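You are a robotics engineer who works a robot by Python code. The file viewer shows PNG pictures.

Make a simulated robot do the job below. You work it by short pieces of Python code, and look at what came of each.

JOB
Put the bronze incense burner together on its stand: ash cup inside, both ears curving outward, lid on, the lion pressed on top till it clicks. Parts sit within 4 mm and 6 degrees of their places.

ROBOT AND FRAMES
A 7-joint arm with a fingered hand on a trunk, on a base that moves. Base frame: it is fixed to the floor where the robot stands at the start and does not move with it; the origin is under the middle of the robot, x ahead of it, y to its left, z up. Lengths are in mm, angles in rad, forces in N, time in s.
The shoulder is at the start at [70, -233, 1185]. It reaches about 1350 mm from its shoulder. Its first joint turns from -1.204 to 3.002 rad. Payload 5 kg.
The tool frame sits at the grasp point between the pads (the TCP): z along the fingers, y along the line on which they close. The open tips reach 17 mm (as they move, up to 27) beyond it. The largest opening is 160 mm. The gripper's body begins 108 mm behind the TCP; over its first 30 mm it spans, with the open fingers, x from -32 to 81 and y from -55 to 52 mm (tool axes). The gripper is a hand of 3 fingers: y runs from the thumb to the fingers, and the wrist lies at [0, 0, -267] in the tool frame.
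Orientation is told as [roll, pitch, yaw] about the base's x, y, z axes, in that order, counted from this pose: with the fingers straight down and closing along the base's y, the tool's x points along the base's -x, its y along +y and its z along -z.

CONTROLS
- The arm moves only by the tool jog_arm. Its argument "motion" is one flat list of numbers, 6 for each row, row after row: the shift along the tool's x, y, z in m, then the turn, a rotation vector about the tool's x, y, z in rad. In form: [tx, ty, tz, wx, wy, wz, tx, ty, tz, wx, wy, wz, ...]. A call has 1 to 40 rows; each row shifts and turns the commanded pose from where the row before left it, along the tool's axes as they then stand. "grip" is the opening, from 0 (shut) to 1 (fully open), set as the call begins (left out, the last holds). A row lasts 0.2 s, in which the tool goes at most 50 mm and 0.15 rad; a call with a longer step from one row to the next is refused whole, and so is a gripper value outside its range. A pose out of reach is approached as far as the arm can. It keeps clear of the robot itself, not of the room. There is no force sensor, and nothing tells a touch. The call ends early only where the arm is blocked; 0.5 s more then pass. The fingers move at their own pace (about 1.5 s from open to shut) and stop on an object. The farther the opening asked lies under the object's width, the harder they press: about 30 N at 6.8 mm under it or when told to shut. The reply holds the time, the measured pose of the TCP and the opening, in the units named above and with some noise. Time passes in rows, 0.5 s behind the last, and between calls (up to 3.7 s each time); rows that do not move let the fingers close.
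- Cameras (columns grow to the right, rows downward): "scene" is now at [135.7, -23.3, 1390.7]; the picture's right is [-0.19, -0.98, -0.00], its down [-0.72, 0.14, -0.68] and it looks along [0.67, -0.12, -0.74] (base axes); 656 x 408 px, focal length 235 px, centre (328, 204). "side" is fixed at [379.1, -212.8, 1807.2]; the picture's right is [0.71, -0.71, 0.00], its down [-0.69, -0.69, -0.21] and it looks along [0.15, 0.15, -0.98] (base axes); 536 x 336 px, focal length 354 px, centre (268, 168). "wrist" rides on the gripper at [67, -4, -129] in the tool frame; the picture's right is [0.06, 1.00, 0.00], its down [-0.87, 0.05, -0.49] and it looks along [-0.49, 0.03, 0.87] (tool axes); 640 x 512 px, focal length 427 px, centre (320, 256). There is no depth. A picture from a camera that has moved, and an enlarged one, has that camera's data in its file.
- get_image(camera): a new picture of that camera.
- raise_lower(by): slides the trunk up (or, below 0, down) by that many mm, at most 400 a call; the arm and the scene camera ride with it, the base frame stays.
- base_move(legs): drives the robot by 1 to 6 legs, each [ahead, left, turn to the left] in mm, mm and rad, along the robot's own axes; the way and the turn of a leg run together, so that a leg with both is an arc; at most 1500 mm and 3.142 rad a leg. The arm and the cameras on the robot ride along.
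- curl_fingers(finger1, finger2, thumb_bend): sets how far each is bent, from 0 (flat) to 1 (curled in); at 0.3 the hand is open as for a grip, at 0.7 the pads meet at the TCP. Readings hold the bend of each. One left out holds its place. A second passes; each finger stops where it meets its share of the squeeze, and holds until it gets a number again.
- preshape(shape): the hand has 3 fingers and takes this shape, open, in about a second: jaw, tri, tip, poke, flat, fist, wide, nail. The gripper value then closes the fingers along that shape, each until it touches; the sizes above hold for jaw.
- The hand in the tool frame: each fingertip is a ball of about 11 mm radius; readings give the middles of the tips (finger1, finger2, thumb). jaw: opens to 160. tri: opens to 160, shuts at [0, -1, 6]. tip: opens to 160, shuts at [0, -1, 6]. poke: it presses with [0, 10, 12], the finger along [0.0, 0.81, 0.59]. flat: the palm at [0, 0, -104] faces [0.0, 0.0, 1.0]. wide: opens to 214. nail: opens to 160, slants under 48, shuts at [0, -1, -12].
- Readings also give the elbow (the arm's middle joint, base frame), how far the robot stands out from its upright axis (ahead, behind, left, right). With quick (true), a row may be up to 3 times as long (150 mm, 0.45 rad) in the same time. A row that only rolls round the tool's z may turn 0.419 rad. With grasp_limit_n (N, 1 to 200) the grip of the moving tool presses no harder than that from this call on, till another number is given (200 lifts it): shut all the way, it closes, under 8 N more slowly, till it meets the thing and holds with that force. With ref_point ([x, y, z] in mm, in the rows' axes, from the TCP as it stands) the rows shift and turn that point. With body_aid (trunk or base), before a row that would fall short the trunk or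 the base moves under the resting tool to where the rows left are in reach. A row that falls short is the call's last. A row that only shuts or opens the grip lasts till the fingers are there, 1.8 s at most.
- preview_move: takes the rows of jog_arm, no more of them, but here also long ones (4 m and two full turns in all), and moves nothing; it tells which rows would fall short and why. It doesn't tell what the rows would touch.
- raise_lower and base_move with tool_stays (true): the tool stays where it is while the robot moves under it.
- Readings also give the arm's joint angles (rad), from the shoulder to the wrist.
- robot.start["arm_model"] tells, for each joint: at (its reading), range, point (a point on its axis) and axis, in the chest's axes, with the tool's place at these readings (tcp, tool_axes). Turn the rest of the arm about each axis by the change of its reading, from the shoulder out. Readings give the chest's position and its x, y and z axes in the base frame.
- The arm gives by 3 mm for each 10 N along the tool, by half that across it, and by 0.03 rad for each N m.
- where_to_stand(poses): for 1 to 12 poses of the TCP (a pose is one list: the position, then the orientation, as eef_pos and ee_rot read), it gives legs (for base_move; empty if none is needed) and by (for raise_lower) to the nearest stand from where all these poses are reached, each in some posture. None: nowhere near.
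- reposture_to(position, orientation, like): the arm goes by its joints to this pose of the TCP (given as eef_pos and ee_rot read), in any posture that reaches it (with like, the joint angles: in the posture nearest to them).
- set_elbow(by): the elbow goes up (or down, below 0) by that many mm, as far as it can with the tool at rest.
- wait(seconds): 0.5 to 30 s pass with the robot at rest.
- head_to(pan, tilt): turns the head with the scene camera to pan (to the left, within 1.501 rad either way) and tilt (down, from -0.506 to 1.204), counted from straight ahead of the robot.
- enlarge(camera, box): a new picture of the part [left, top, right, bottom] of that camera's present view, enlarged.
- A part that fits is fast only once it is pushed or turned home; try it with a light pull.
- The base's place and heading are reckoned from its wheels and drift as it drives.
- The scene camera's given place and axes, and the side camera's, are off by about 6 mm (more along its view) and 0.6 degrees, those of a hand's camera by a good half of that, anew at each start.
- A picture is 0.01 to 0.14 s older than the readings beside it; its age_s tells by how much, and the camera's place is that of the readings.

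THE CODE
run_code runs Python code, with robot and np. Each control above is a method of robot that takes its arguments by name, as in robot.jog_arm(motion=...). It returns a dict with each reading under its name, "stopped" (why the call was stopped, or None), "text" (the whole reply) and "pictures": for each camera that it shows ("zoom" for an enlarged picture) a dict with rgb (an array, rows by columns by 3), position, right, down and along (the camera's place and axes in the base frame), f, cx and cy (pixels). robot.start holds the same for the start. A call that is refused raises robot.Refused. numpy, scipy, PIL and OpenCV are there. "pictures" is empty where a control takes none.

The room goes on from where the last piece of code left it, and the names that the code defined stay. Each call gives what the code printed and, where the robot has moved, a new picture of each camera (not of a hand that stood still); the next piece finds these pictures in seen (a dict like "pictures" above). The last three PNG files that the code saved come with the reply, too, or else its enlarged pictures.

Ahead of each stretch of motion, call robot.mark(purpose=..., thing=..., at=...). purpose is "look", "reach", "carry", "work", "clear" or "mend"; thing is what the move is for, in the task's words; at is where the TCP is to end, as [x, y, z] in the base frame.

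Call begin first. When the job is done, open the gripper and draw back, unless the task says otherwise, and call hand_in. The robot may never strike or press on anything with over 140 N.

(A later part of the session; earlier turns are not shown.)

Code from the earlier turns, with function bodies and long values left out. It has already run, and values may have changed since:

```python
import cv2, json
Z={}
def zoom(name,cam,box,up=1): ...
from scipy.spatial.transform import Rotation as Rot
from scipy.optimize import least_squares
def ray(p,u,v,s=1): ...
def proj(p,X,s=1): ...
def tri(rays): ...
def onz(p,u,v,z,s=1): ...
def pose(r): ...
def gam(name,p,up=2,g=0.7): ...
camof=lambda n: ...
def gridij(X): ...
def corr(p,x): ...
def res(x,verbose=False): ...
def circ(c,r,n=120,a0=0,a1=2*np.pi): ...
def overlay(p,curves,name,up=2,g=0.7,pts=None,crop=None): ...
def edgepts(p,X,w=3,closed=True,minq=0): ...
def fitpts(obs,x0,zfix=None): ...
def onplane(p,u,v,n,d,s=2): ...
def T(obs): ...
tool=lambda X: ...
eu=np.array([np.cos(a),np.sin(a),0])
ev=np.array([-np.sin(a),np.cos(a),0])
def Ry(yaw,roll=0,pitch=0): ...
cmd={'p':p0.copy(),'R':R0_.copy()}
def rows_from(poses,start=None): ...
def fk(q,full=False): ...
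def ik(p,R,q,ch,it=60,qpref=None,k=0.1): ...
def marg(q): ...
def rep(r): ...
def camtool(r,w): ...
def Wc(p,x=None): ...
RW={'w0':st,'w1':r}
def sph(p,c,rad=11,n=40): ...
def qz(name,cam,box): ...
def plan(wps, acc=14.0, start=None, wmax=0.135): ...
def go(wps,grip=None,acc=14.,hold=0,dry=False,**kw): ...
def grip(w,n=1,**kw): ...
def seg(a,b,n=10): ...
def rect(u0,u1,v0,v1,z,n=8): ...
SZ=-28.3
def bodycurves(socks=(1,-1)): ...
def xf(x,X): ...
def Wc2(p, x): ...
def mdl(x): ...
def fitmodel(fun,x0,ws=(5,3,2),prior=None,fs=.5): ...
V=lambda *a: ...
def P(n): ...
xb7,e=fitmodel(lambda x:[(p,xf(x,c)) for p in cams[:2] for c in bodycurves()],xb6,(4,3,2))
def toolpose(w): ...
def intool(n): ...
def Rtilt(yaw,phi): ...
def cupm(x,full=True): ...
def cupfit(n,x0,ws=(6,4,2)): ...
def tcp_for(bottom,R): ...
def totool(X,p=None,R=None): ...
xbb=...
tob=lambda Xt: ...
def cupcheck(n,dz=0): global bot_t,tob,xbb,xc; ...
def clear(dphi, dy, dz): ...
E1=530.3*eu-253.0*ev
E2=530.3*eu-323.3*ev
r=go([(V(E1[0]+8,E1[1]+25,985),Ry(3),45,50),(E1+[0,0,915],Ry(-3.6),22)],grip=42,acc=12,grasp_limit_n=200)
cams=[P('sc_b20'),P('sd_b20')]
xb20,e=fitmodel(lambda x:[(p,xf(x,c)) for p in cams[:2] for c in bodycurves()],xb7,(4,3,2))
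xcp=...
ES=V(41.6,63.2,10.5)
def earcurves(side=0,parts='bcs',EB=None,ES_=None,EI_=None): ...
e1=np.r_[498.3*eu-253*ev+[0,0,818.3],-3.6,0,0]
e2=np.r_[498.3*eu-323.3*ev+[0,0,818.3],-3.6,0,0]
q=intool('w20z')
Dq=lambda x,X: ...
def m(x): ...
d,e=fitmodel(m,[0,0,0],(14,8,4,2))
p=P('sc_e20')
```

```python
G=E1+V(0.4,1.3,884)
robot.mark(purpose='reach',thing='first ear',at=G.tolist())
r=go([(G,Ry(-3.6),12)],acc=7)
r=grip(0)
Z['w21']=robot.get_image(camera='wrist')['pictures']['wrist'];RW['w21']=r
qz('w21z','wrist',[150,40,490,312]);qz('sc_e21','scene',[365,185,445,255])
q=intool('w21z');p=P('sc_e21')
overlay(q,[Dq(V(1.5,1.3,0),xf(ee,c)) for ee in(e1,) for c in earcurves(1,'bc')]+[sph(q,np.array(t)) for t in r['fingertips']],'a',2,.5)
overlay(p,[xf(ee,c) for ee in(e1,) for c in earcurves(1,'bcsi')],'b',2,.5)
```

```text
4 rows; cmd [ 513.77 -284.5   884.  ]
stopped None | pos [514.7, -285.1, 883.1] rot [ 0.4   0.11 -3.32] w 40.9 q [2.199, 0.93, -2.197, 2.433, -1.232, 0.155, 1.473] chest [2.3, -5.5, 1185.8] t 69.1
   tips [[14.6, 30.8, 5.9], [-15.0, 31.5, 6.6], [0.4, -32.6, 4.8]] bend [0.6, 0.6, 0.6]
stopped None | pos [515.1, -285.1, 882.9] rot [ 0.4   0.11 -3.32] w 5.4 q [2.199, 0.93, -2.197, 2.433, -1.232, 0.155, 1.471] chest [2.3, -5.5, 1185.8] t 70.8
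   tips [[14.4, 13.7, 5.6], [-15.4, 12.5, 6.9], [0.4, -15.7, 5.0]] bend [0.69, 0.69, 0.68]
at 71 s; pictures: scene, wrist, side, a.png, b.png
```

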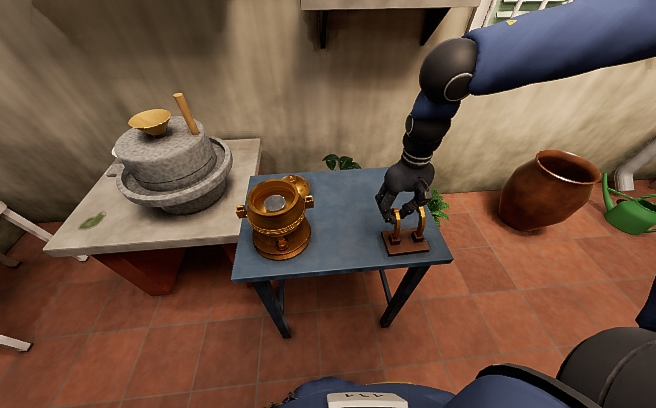

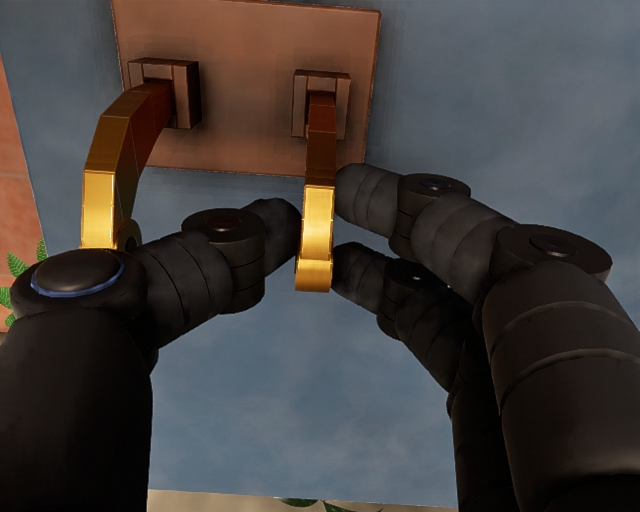

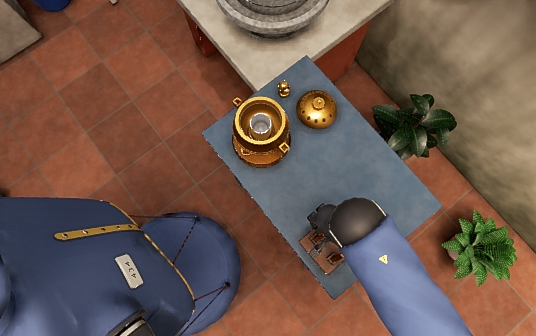

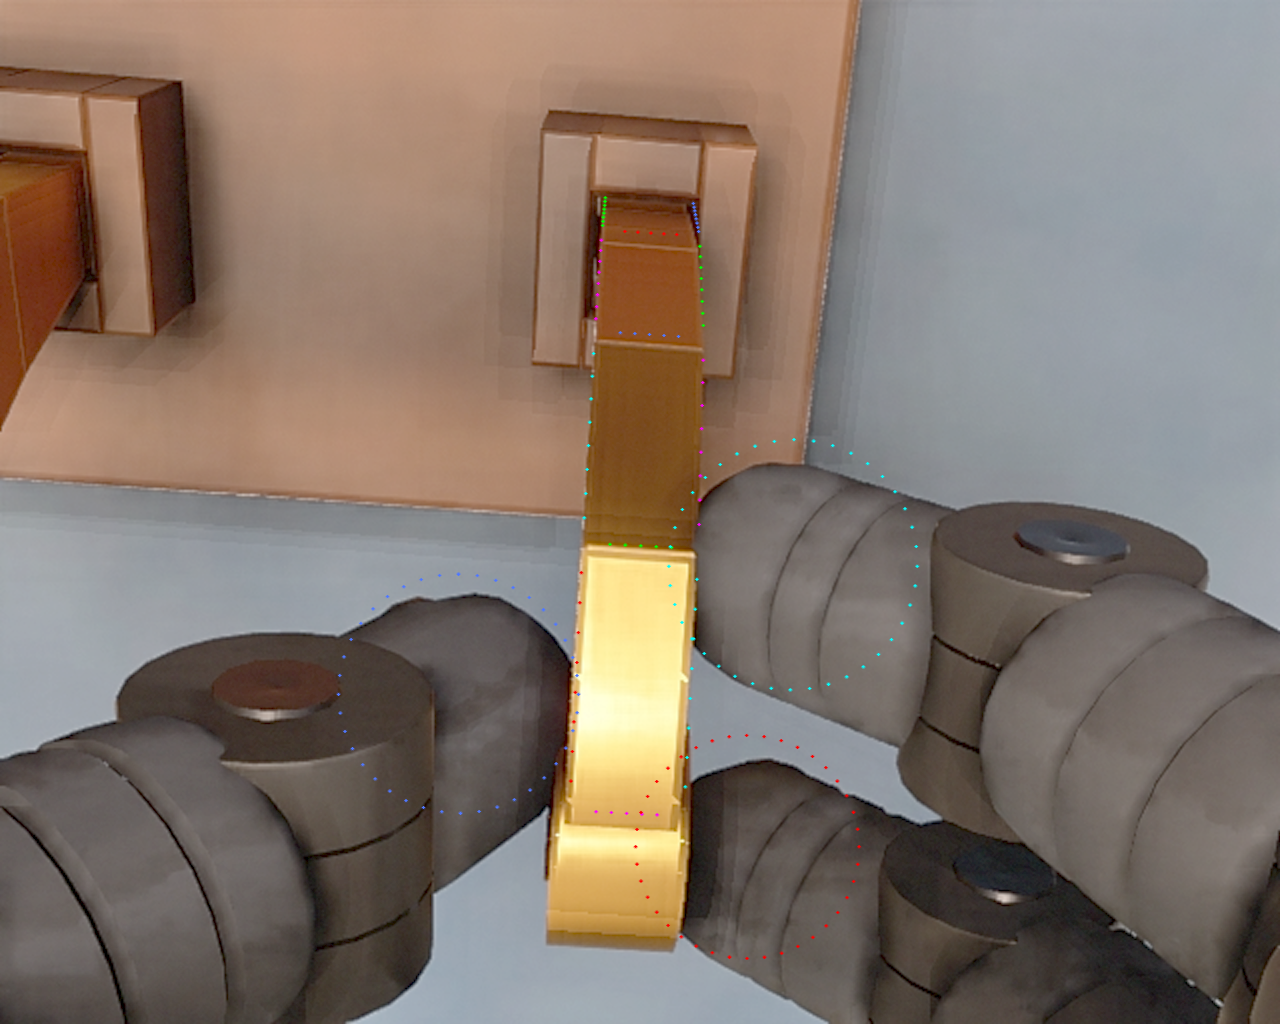

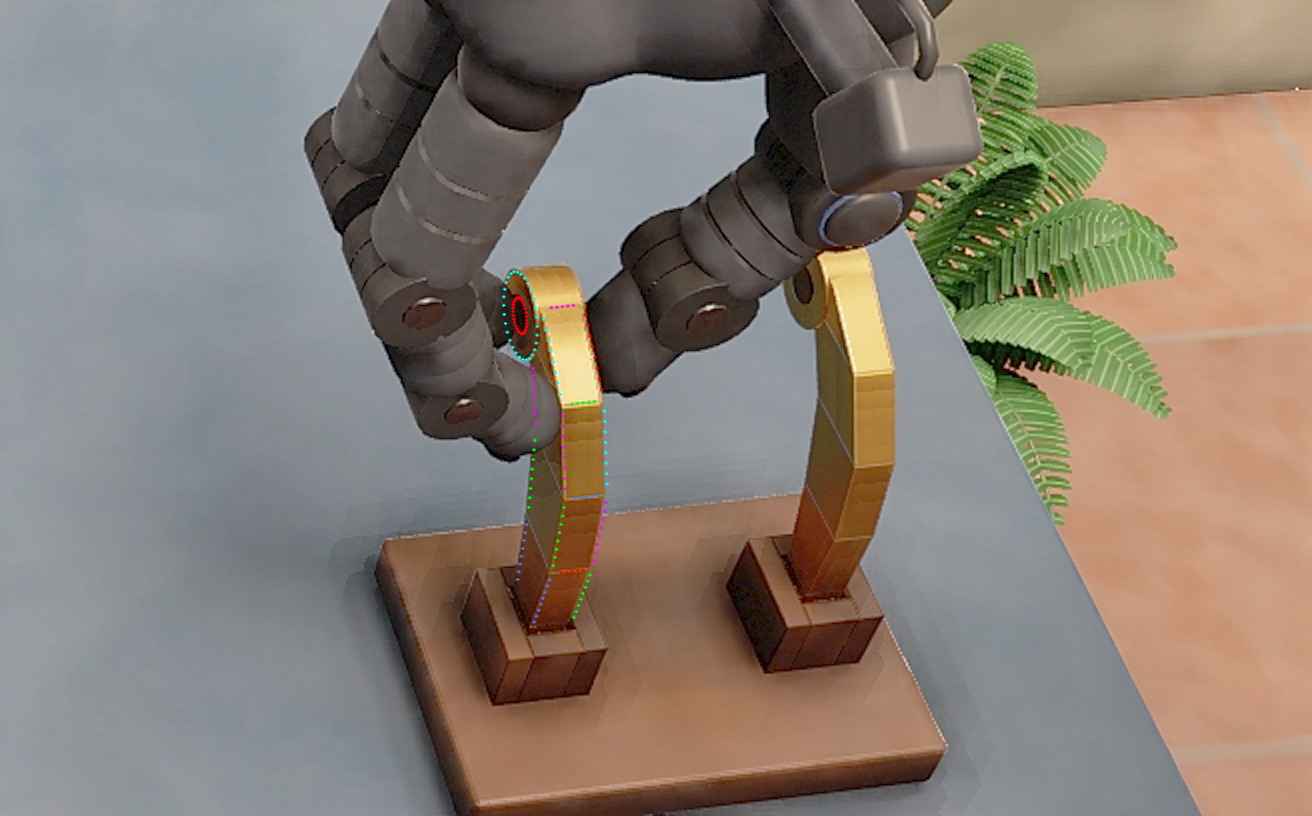

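```python
SA=xf(xb20,V(89.5,0,SZ));SB=xf(xb20,V(-89.5,0,SZ));yB=xb20[3];print(SA,SB)
ten_t=totool(e1[:3]+V(.8,1.0,0));print(ten_t)
Rn=Ry(yB)
H=SA+V(0,0,40)-Rn@ten_t;print(H)
robot.mark(purpose='carry',thing='first ear',at=(SA-Rn@ten_t).tolist())
p_=cmd['p']
r=go([(p_+V(0,0,32),cmd['R'],10,0),(p_+V(0,0,70),cmd['R'],25,25),(V(545,-110,1060),Ry(35),45,70),(V(H[0]-3,H[1]-5,1066),Rn,42,25),(H,Rn,18)],acc=11)
Z['w22']=robot.get_image(camera='wrist')['pictures']['wrist'];RW['w22']=r
qz('w22z','wrist',[190,0,450,208]);qz('sc_e22','scene',[200,150,290,225]);qz('sd_e22','side',[205,65,285,130])
gam('a',Z['w22z'],2,.6);gam('b',Z['sc_e22'],2,.5);gam('c',Z['sd_e22'],2,.6)
```

```text
[581.75 123.08 923.77] [581.02 -55.92 923.65]
[31.58 -0.27 65.7 ]
[ 581.6   154.66 1029.47]
22 rows; cmd [ 581.6   154.66 1029.47]
stopped None | pos [582.2, 154.5, 1027.4] rot [ 0.34  0.17 89.61] w 5.2 q [2.271, 0.096, -1.911, 1.953, -1.054, 0.55, 0.316] chest [4.9, -2.0, 1184.4] t 75.7
   tips [[14.4, 13.7, 5.6], [-15.4, 12.5, 6.9], [0.4, -14.4, 4.7]] bend [0.69, 0.69, 0.68]
at 76 s; pictures: scene, wrist, side, a.png, b.png, c.png
```

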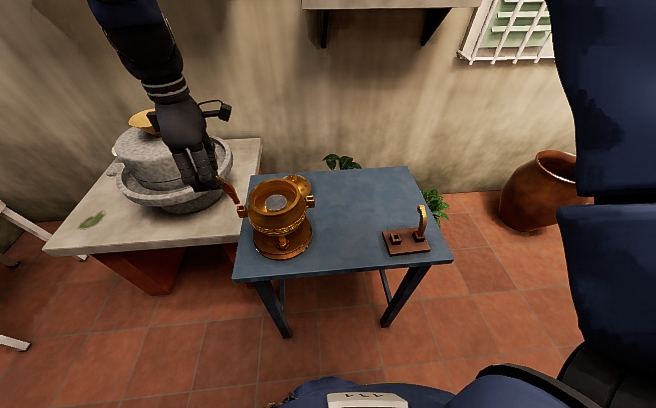

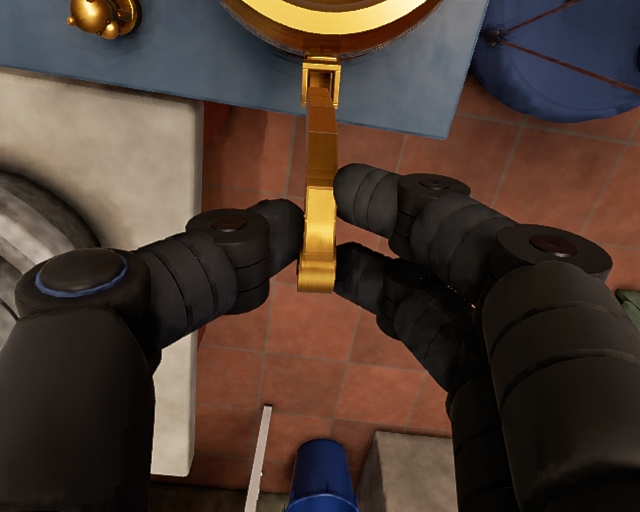

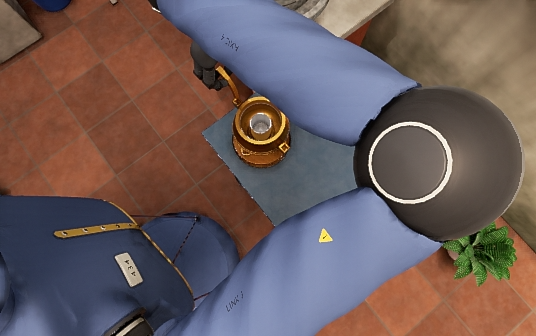

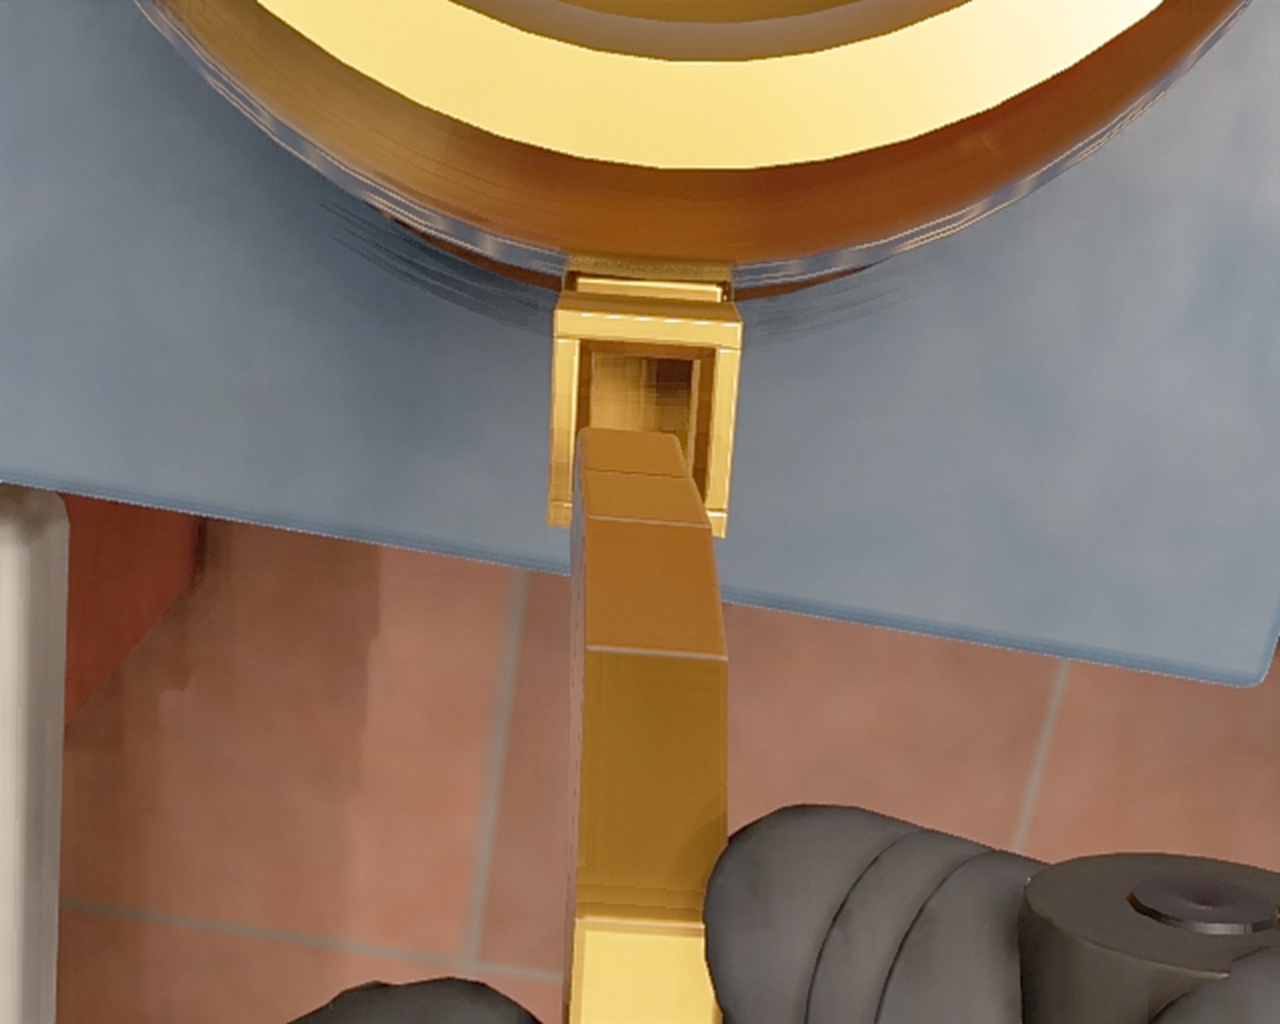

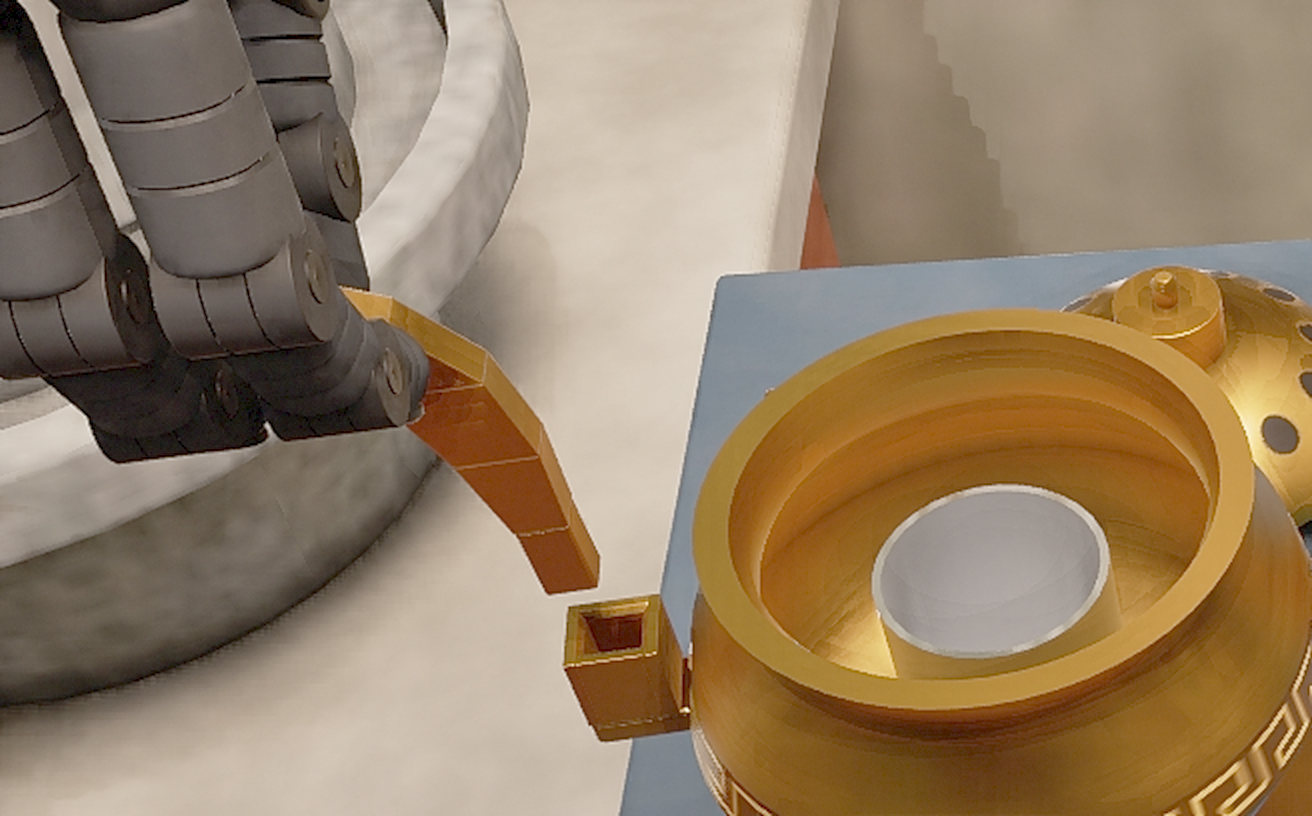

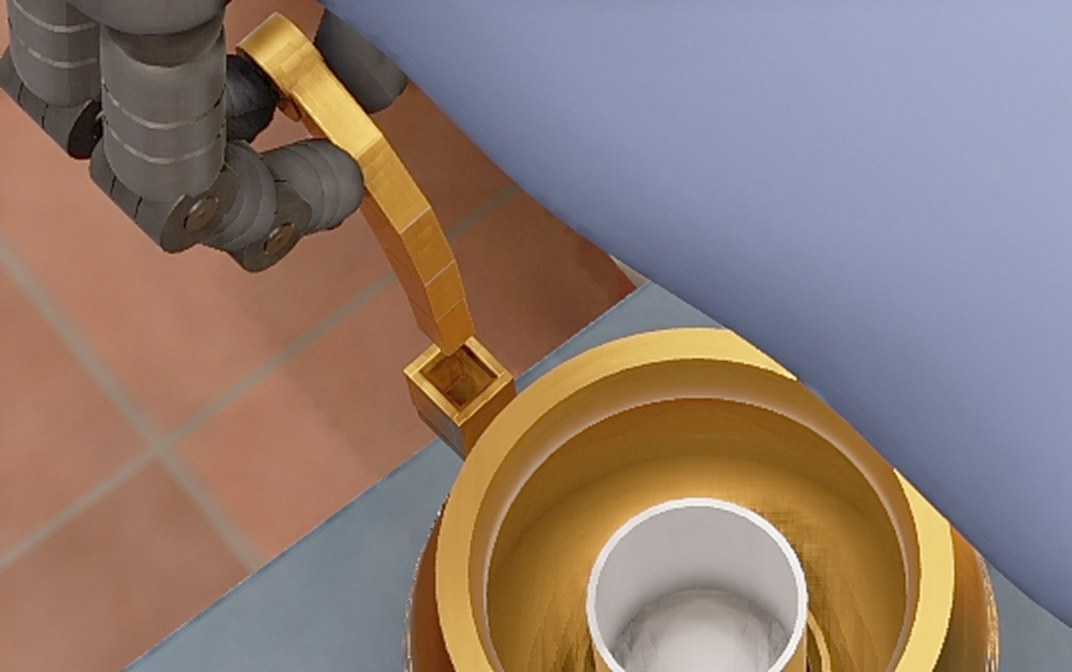

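```python
O={'bN':[('sc_e22',598,587),('sd_e22',447,356),('w22z',679,434)],'bF':[('sc_e22',599,557),('sd_e22',475,334),('w22z',581,428)],
'k0N':[('sc_e22',568,526),('sd_e22',437,321),('w22z',690,476)],'k0F':[('sd_e22',465,298),('w22z',584,470)],
'k1N':[('sc_e22',540,456),('sd_e22',424,287),('w22z',709,524)],'k1F':[('sc_e22',543,423),('sd_e22',455,262),('w22z',587,516)],
'k2N':[('sc_e22',483,385),('sd_e22',401,233),('w22z',726,657)],'k2F':[('sc_e22',487,351),('sd_e22',430,207),('w22z',586,647)],
'k3F':[('sc_e22',392,296),('sd_e22',384,136),('w22z',580,917)],
'sIN':[('sc_e22',658,656),('sd_e22',459,425),('w22z',742,322)],'sIF':[('sc_e22',659,595),('sd_e22',514,378),('w22z',555,311)],
'sON':[('sc_e22',564,665),('sd_e22',405,372),('w22z',726,536)],'sOF':[('sc_e22',568,606),('w22z',548,524)]}
def miniBA(O,wn):
    ks=list(O);X0=np.array([T(O[k])[0] for k in ks])
    def rr(x):
        cams={n:(corr(P(n),x[:6]) if camof(n)=='wrist' else P(n)) for n in {o[0] for k in ks for o in O[k]}}
        r=list(x[:3]/1.5)+list(x[3:6]/.004)
        for k,X in zip(ks,x[6:].reshape(-1,3)):
            for n,u,v in O[k]:r+=list((proj(cams[n],X,2)-[u,v])/1.5)
        return np.array(r)
    s=least_squares(rr,np.r_[np.zeros(6),X0.ravel()],x_scale='jac');print('wrist corr',s.x[:6]*[1,1,1,57.3,57.3,57.3],'rms',np.sqrt((s.fun[6:]**2).mean())*1.5)
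    return dict(zip(ks,s.x[6:].reshape(-1,3))),s.x[:6]
D,wc=miniBA(O,'w22z')
Rs=Rot.from_euler('z',yB,degrees=True).as_matrix()
for k,X in D.items():print(k,Rs.T@(X-SA))
nrm=np.cross(D['k2N']-D['bN'],Rs[:,0]);nrm/=np.linalg.norm(nrm)
for k,(u,v) in dict(biN=(548,594),k0iN=(516,536),k1iN=(457,468)).items():print(k,Rs.T@(onplane(P('sc_e22'),u,v,nrm,D['bN']@nrm)-SA))
pw=corr(P('w22z'),wc)
for k,(u,v) in dict(c1=(580,340),c2=(715,349),c3=(706,505),i1=(592,352),i2=(700,359)).items():print(k,Rs.T@(onz(pw,u,v,SA[2]-(2.5 if k[0]=='i' else 0),2)-SA))
```

```text
wrist corr [ 0.48  2.64 -0.14  0.09  0.11 -0.02] rms 0.8474203364506954
bN [-1.83  3.06 18.34]
bF [-1.85 -6.43 18.19]
k0N [-1.26  3.5  39.43]
k0F [-1.48 -5.84 40.52]
k1N [-1.3   4.35 62.01]
k1F [-1.51 -5.31 62.56]
k2N [ 3.63  4.98 84.84]
k2F [ 3.38 -4.89 85.32]
k3F [ 16.68  -4.5  103.43]
sIN [-10.46   9.49  -0.77]
sIF [-10.43  -9.76  -0.66]
sON [10.46  9.41  0.28]
sOF [10.43 -9.72  0.01]
biN [ 9.15  3.05 18.06]
k0iN [10.31  3.64 38.34]
k1iN [15.81  4.31 61.62]
c1 [-7.89 -7.11  0.  ]
c2 [-7.81  6.84  0.  ]
c3 [7.57 7.02 0.  ]
i1 [-6.56 -5.83 -2.5 ]
i2 [-6.51  5.47 -2.5 ]
at 76 s; pictures: none, as the robot has not moved
```

```python
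def align(Xb,axis,target,dyaw=0):
    a=np.array(axis,float);a/=np.linalg.norm(a);c=np.cross(a,[0,0,1.])
    Q=Rot.from_euler('z',dyaw,degrees=True).as_matrix()@Rot.from_rotvec(c).as_matrix()
    return target+Q@(cmd['p']-Xb),Q@cmd['R']
Xb=SA+Rs@V(3.65,-1.7,18.2)
pn,Rn=align(Xb,Rs@V(.033,.026,1),SA+V(0,0,3))
r=go([(pn+V(0,0,6),Rn,7,3),(pn,Rn,5)],acc=5)
Z['w23']=robot.get_image(camera='wrist')['pictures']['wrist'];RW['w23']=r
qz('w23z','wrist',[240,30,400,158]);qz('sc_e23','scene',[205,170,275,225]);qz('sd_e23','side',[210,72,270,118])
gam('a',Z['w23z'],2,.8);gam('b',Z['sc_e23'],2,.5);gam('c',Z['sd_e23'],2,.6)
```

```text
4 rows; cmd [ 582.16  148.11 1015.16]
stopped None | pos [581.8, 148.9, 1014.5] rot [ 1.32 -2.06 89.61] w 5.2 q [2.246, 0.127, -1.923, 1.972, -1.021, 0.527, 0.314] chest [5.1, -2.0, 1184.2] t 76.8
   tips [[14.4, 13.7, 5.6], [-15.4, 12.5, 6.9], [0.4, -14.4, 4.7]] bend [0.69, 0.69, 0.68]
at 77 s; pictures: scene, wrist, side, a.png, b.png, c.png
```

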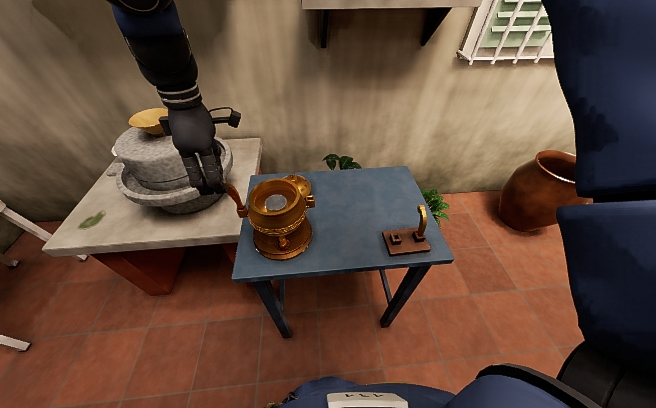

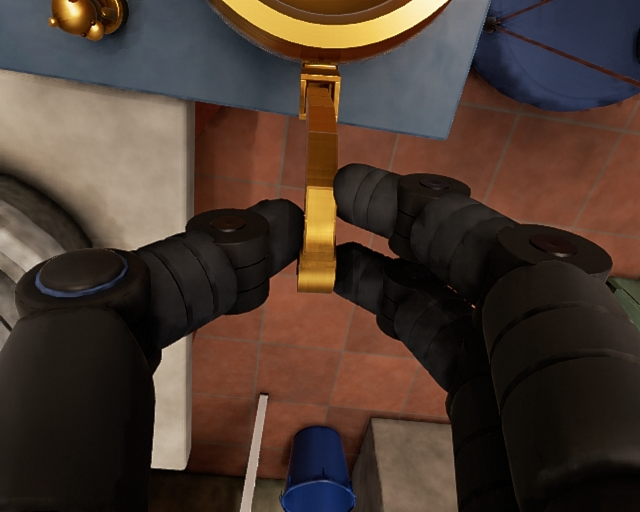

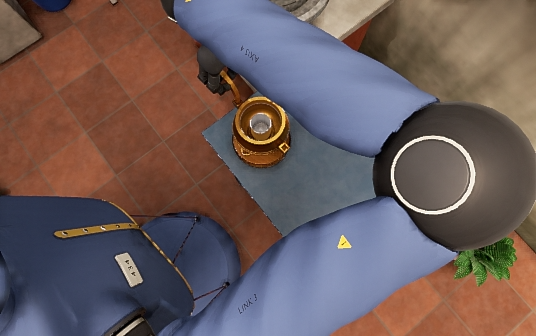

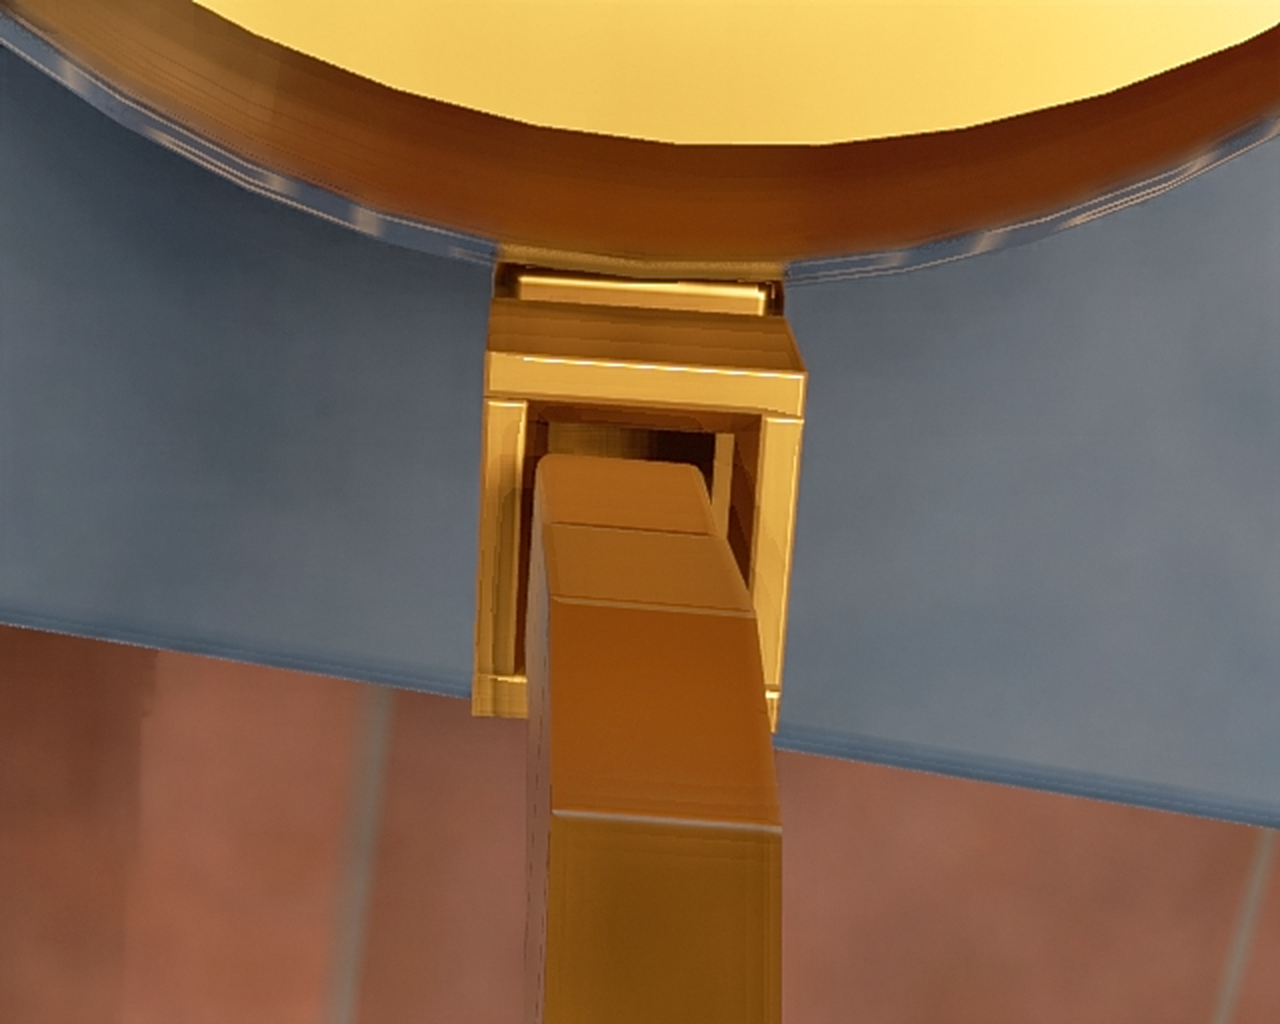

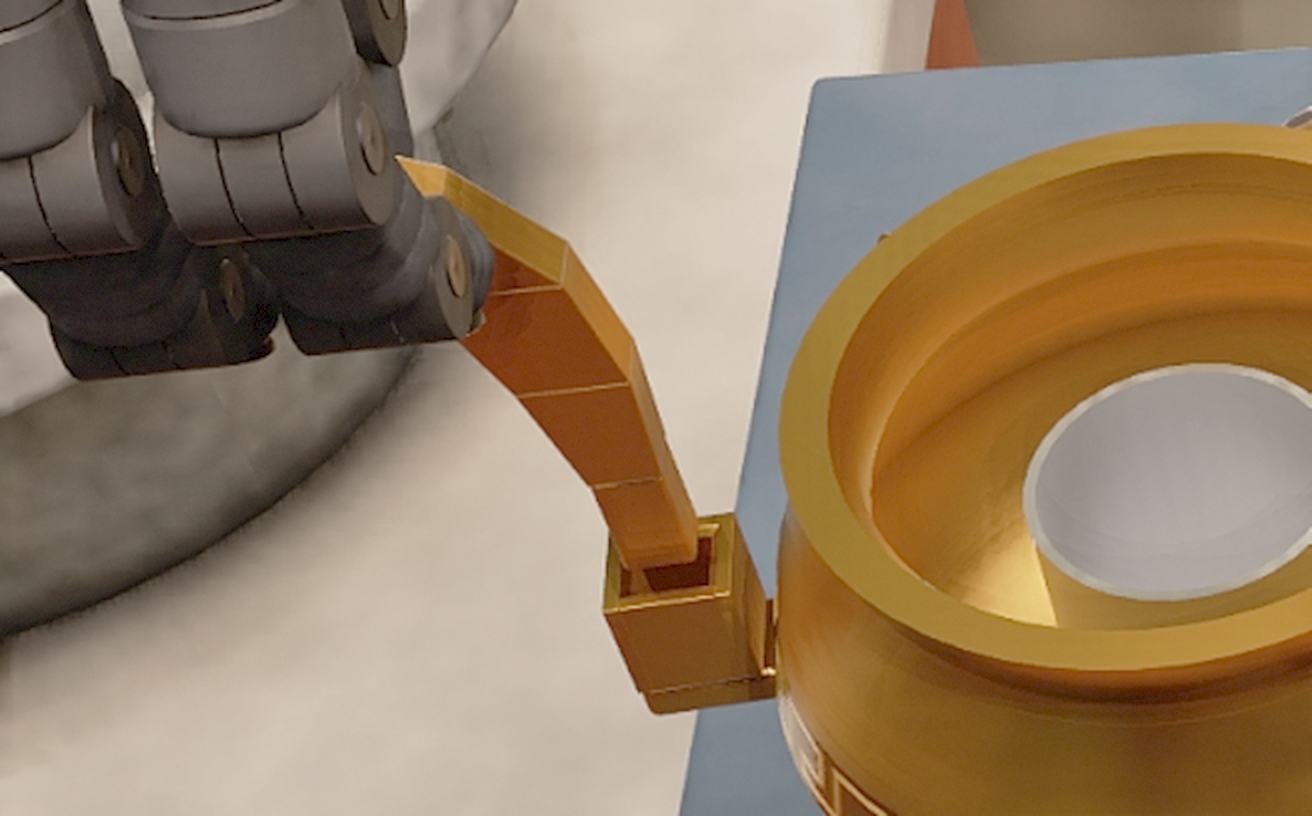

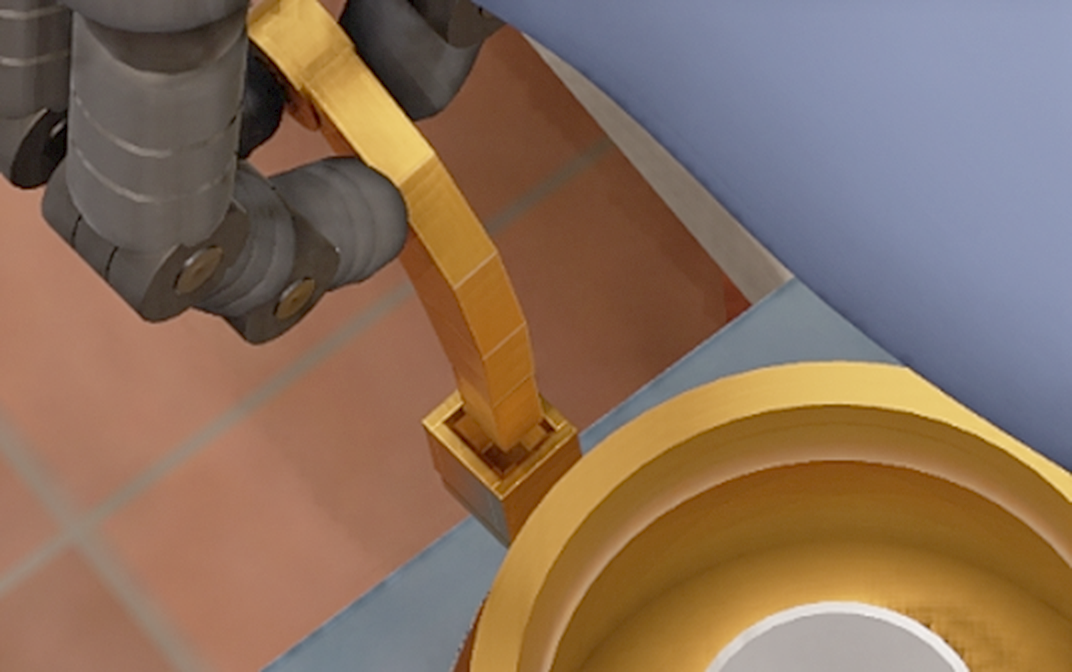

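```python
O={'bN':[('sc_e23',696,560),('sd_e23',506,453),('w23z',701,463)],'bF':[('sd_e23',543,420),('w23z',538,453)],
'k0N':[('sc_e23',662,477),('sd_e23',494,406),('w23z',720,535)],'k0F':[('sd_e23',532,374),('w23z',544,523)],
'k1N':[('sc_e23',628,383),('sd_e23',484,358),('w23z',754,615)],'k1F':[('sc_e23',633,338),('sd_e23',525,323),('w23z',551,598)],
'k2N':[('sc_e23',561,287),('sd_e23',456,288),('w23z',781,828)],'k2F':[('sc_e23',568,241),('sd_e23',497,254),('w23z',552,812)],
'sIN':[('sc_e23',731,596),('sd_e23',501,498),('w23z',807,372)],'sIF':[('sc_e23',734,513),('sd_e23',578,431),('w23z',486,350)],
'sON':[('sc_e23',603,610),('sd_e23',422,421),('w23z',776,735)]}
D,wc=miniBA(O,'w23z')
for k,X in D.items():print(k,Rs.T@(X-SA))
nrm=np.cross(D['k2N']-D['bN'],Rs[:,0]);nrm/=np.linalg.norm(nrm)
for k,(u,v) in dict(biN=(626,571),k0iN=(591,488),k1iN=(518,398)).items():print(k,Rs.T@(onplane(P('sc_e23'),u,v,nrm,D['bN']@nrm)-SA))
```

```text
wrist corr [ 0.7   1.16 -1.41  0.11  0.06  0.02] rms 0.6963537217391502
bN [-5.59  3.42  3.07]
bF [-5.36 -6.22  1.74]
k0N [-5.64  3.59 24.43]
k0F [-5.49 -5.88 23.13]
k1N [-6.47  4.13 47.46]
k1F [-6.83 -5.62 47.93]
k2N [-2.57  4.38 70.27]
k2F [-2.85 -5.44 70.65]
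sIN [-10.45   9.52  -0.37]
sIF [-10.62  -9.55  -0.08]
sON [10.61  9.37  0.32]
biN [6.21 3.41 2.79]
k0iN [ 6.    3.72 24.22]
k1iN [10.94  4.05 47.24]
at 77 s; pictures: none, as the robot has not moved
```

```python
pn,Rn=align(SA+Rs@V(.35,-1.3,2.8),Rs@V(0,.009,1),SA+V(0,0,2.0))
robot.mark(purpose='carry',thing='first ear',at=(pn-[0,0,24]).tolist())
r=go([(pn,Rn,3,0.7),(pn-V(0,0,5),Rn,2.5,0),(pn-V(0,0,24.5),Rn,5)],acc=4)
Z['w24']=robot.get_image(camera='wrist')['pictures']['wrist'];RW['w24']=r
qz('w24z','wrist',[240,30,400,158]);qz('sc_e24','scene',[205,170,275,225]);qz('sd_e24','side',[210,72,270,118])
gam('a',Z['w24z'],2,.8);gam('b',Z['sc_e24'],2,.5);gam('c',Z['sd_e24'],2,.6)
```

```text
8 rows; cmd [581.66 147.76 989.87]
stopped None | pos [582.4, 147.7, 989.2] rot [ 2.01 -2.18 89.73] w 5.3 q [2.211, 0.126, -1.934, 1.981, -1.012, 0.492, 0.319] chest [5.2, -2.1, 1184.2] t 78.7
   tips [[15.0, 11.8, 6.2], [-15.4, 12.5, 6.9], [0.4, -14.4, 4.7]] bend [0.69, 0.69, 0.68]
at 79 s; pictures: scene, wrist, side, a.png, b.png, c.png
```

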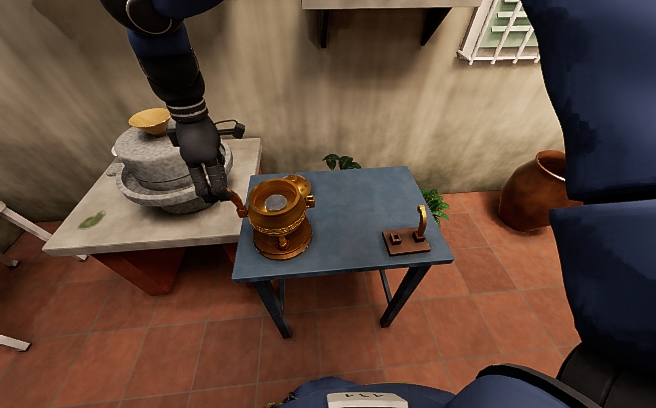

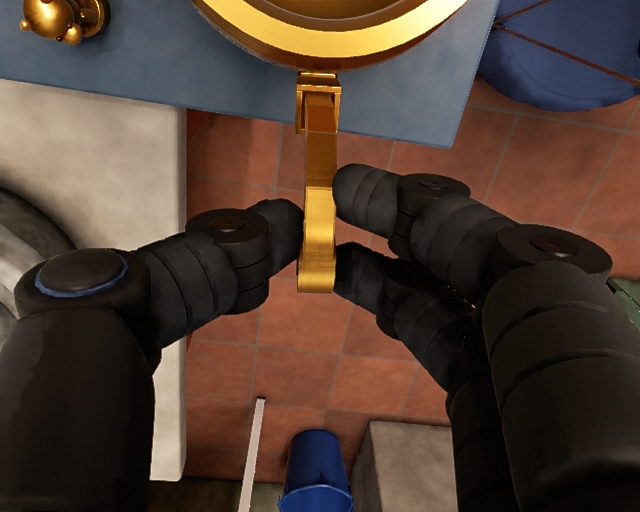

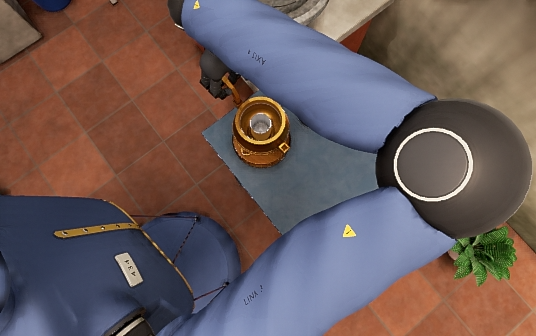

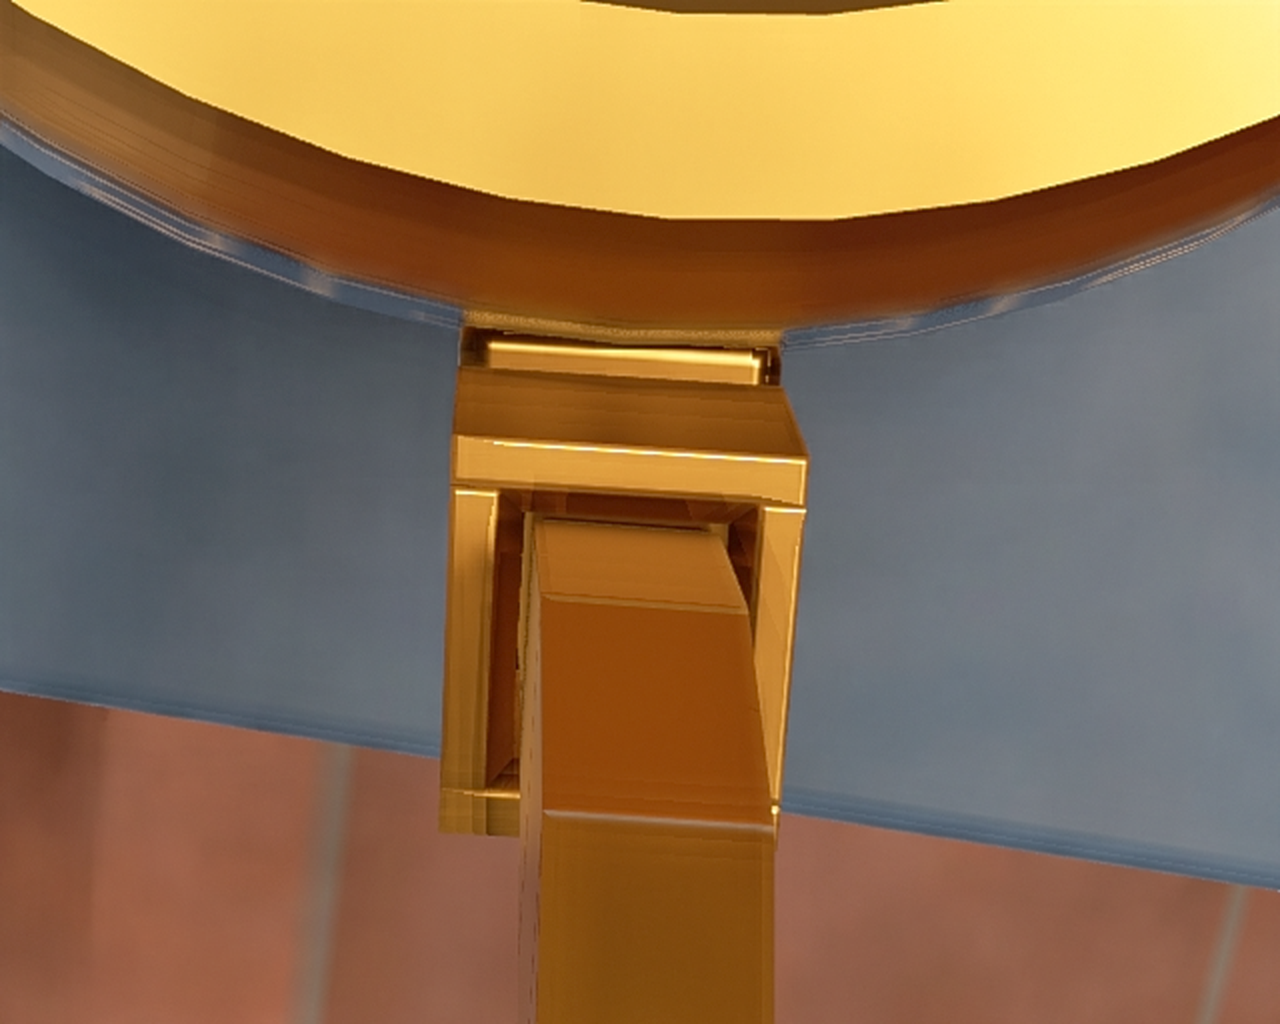

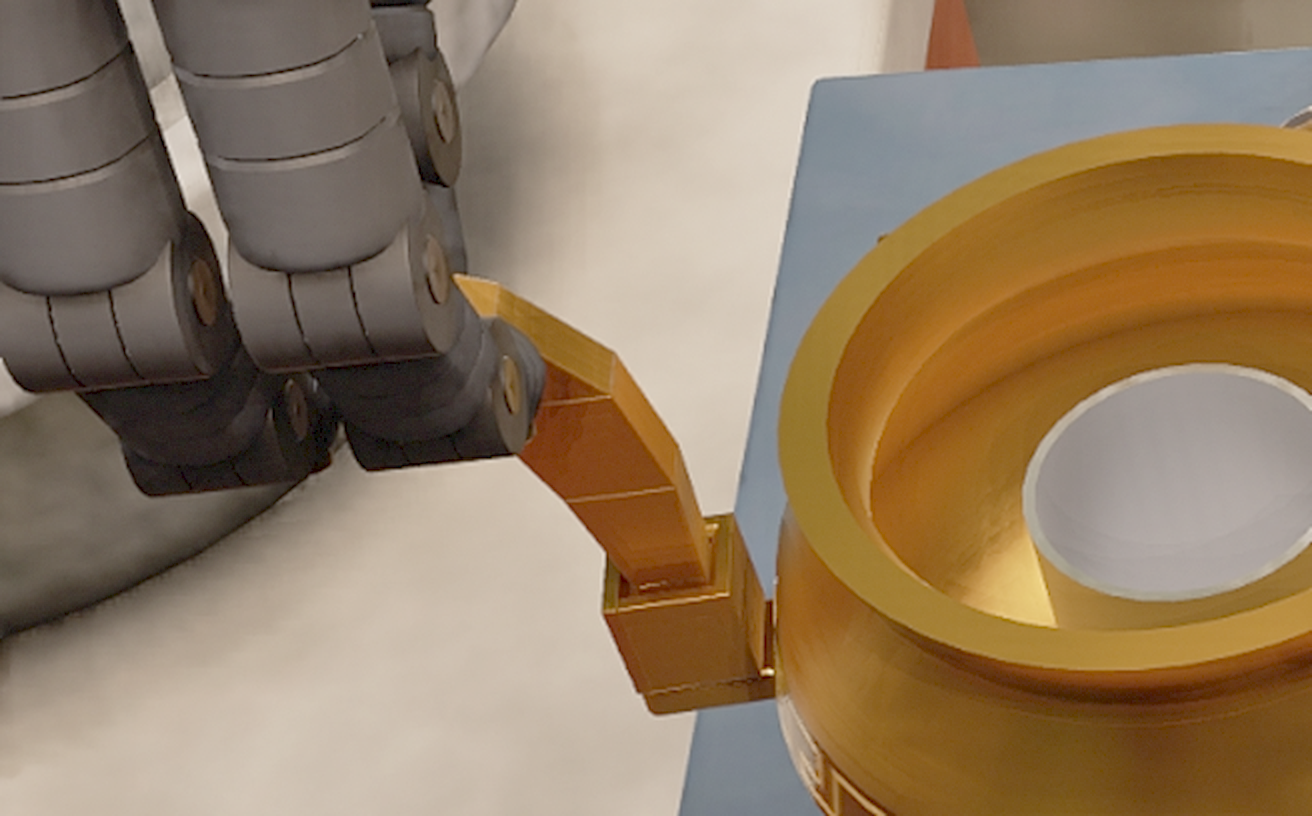

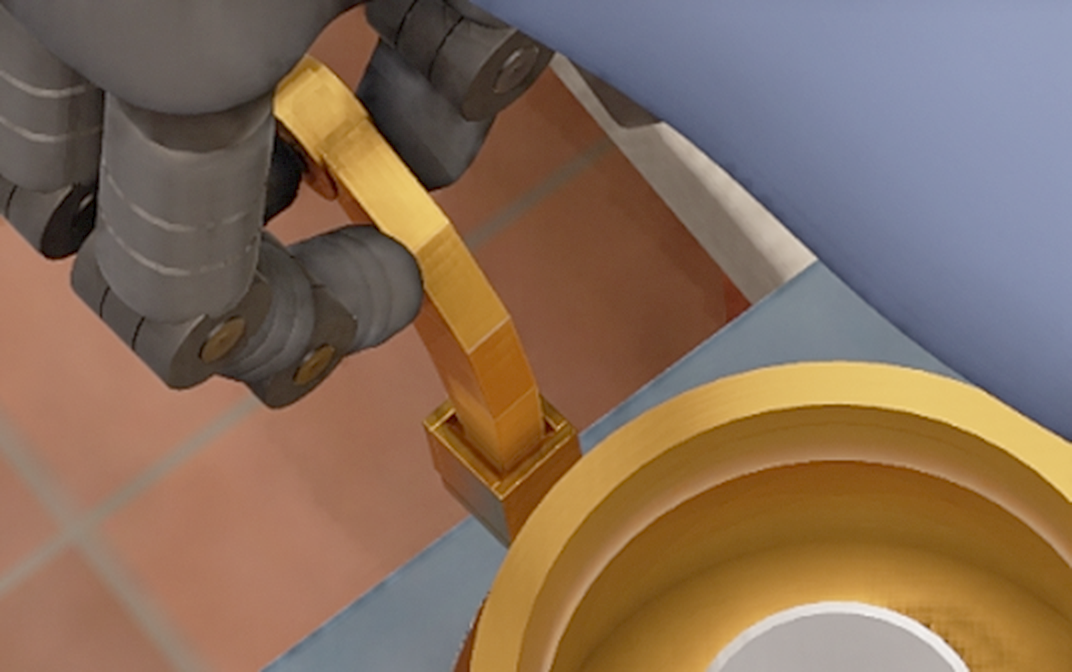

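```python
print(Rs.T@(T([('sc_e24',674,488),('sd_e24',494,420),('w24z',748,613)])[0]-SA),Rs.T@(T([('sc_e24',610,397),('sd_e24',470,353)])[0]-SA))
robot.mark(purpose='work',thing='first ear',at=(cmd['p']-[0,0,2]).tolist())
r=go([(cmd['p']-V(0,0,2.2),cmd['R'],2)],acc=4)
qz('w25z','wrist',[240,30,400,158]);qz('sc_e25','scene',[205,170,275,225]);qz('sd_e25','side',[210,72,270,118])
gam('a',Z['w25z'],2,.8);gam('b',Z['sc_e25'],2,.5)
def shift(n0,n1,box):
    # image shift (2x pixels) of a patch between two like views
    g=lambda n:cv2.cvtColor(cv2.resize(Z[n]['rgb'],None,fx=2,fy=2,interpolation=cv2.INTER_CUBIC),cv2.COLOR_RGB2GRAY)
    a,b=g(n0),g(n1);m=cv2.matchTemplate(b,a[box[1]:box[3],box[0]:box[2]],cv2.TM_CCOEFF_NORMED);k=cv2.minMaxLoc(m)
    return k[3][0]-box[0],k[3][1]-box[1],round(k[1],2)
print('ear',shift('sc_e24','sc_e25',(540,380,690,505)),'socket',shift('sc_e24','sc_e25',(595,595,780,720)),'rim',shift('sc_e24','sc_e25',(800,500,1200,680)))
```

```text
[-8.27  6.18 24.58] [-3.18  4.58 45.29]
2 rows; cmd [581.66 147.76 987.67]
stopped None | pos [581.4, 149.5, 988.6] rot [ 1.89 -2.18 89.73] w 5.4 q [2.21, 0.126, -1.934, 1.983, -1.012, 0.489, 0.319] chest [4.7, -2.1, 1184.3] t 79.6
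   tips [[15.0, 11.8, 6.2], [-15.4, 12.5, 6.9], [0.4, -14.4, 4.7]] bend [0.69, 0.69, 0.68]
ear (0, 1, 1.0) socket (1, 0, 0.99) rim (0, -1, 1.0)
at 80 s; pictures: scene, wrist, side, a.png, b.png
```

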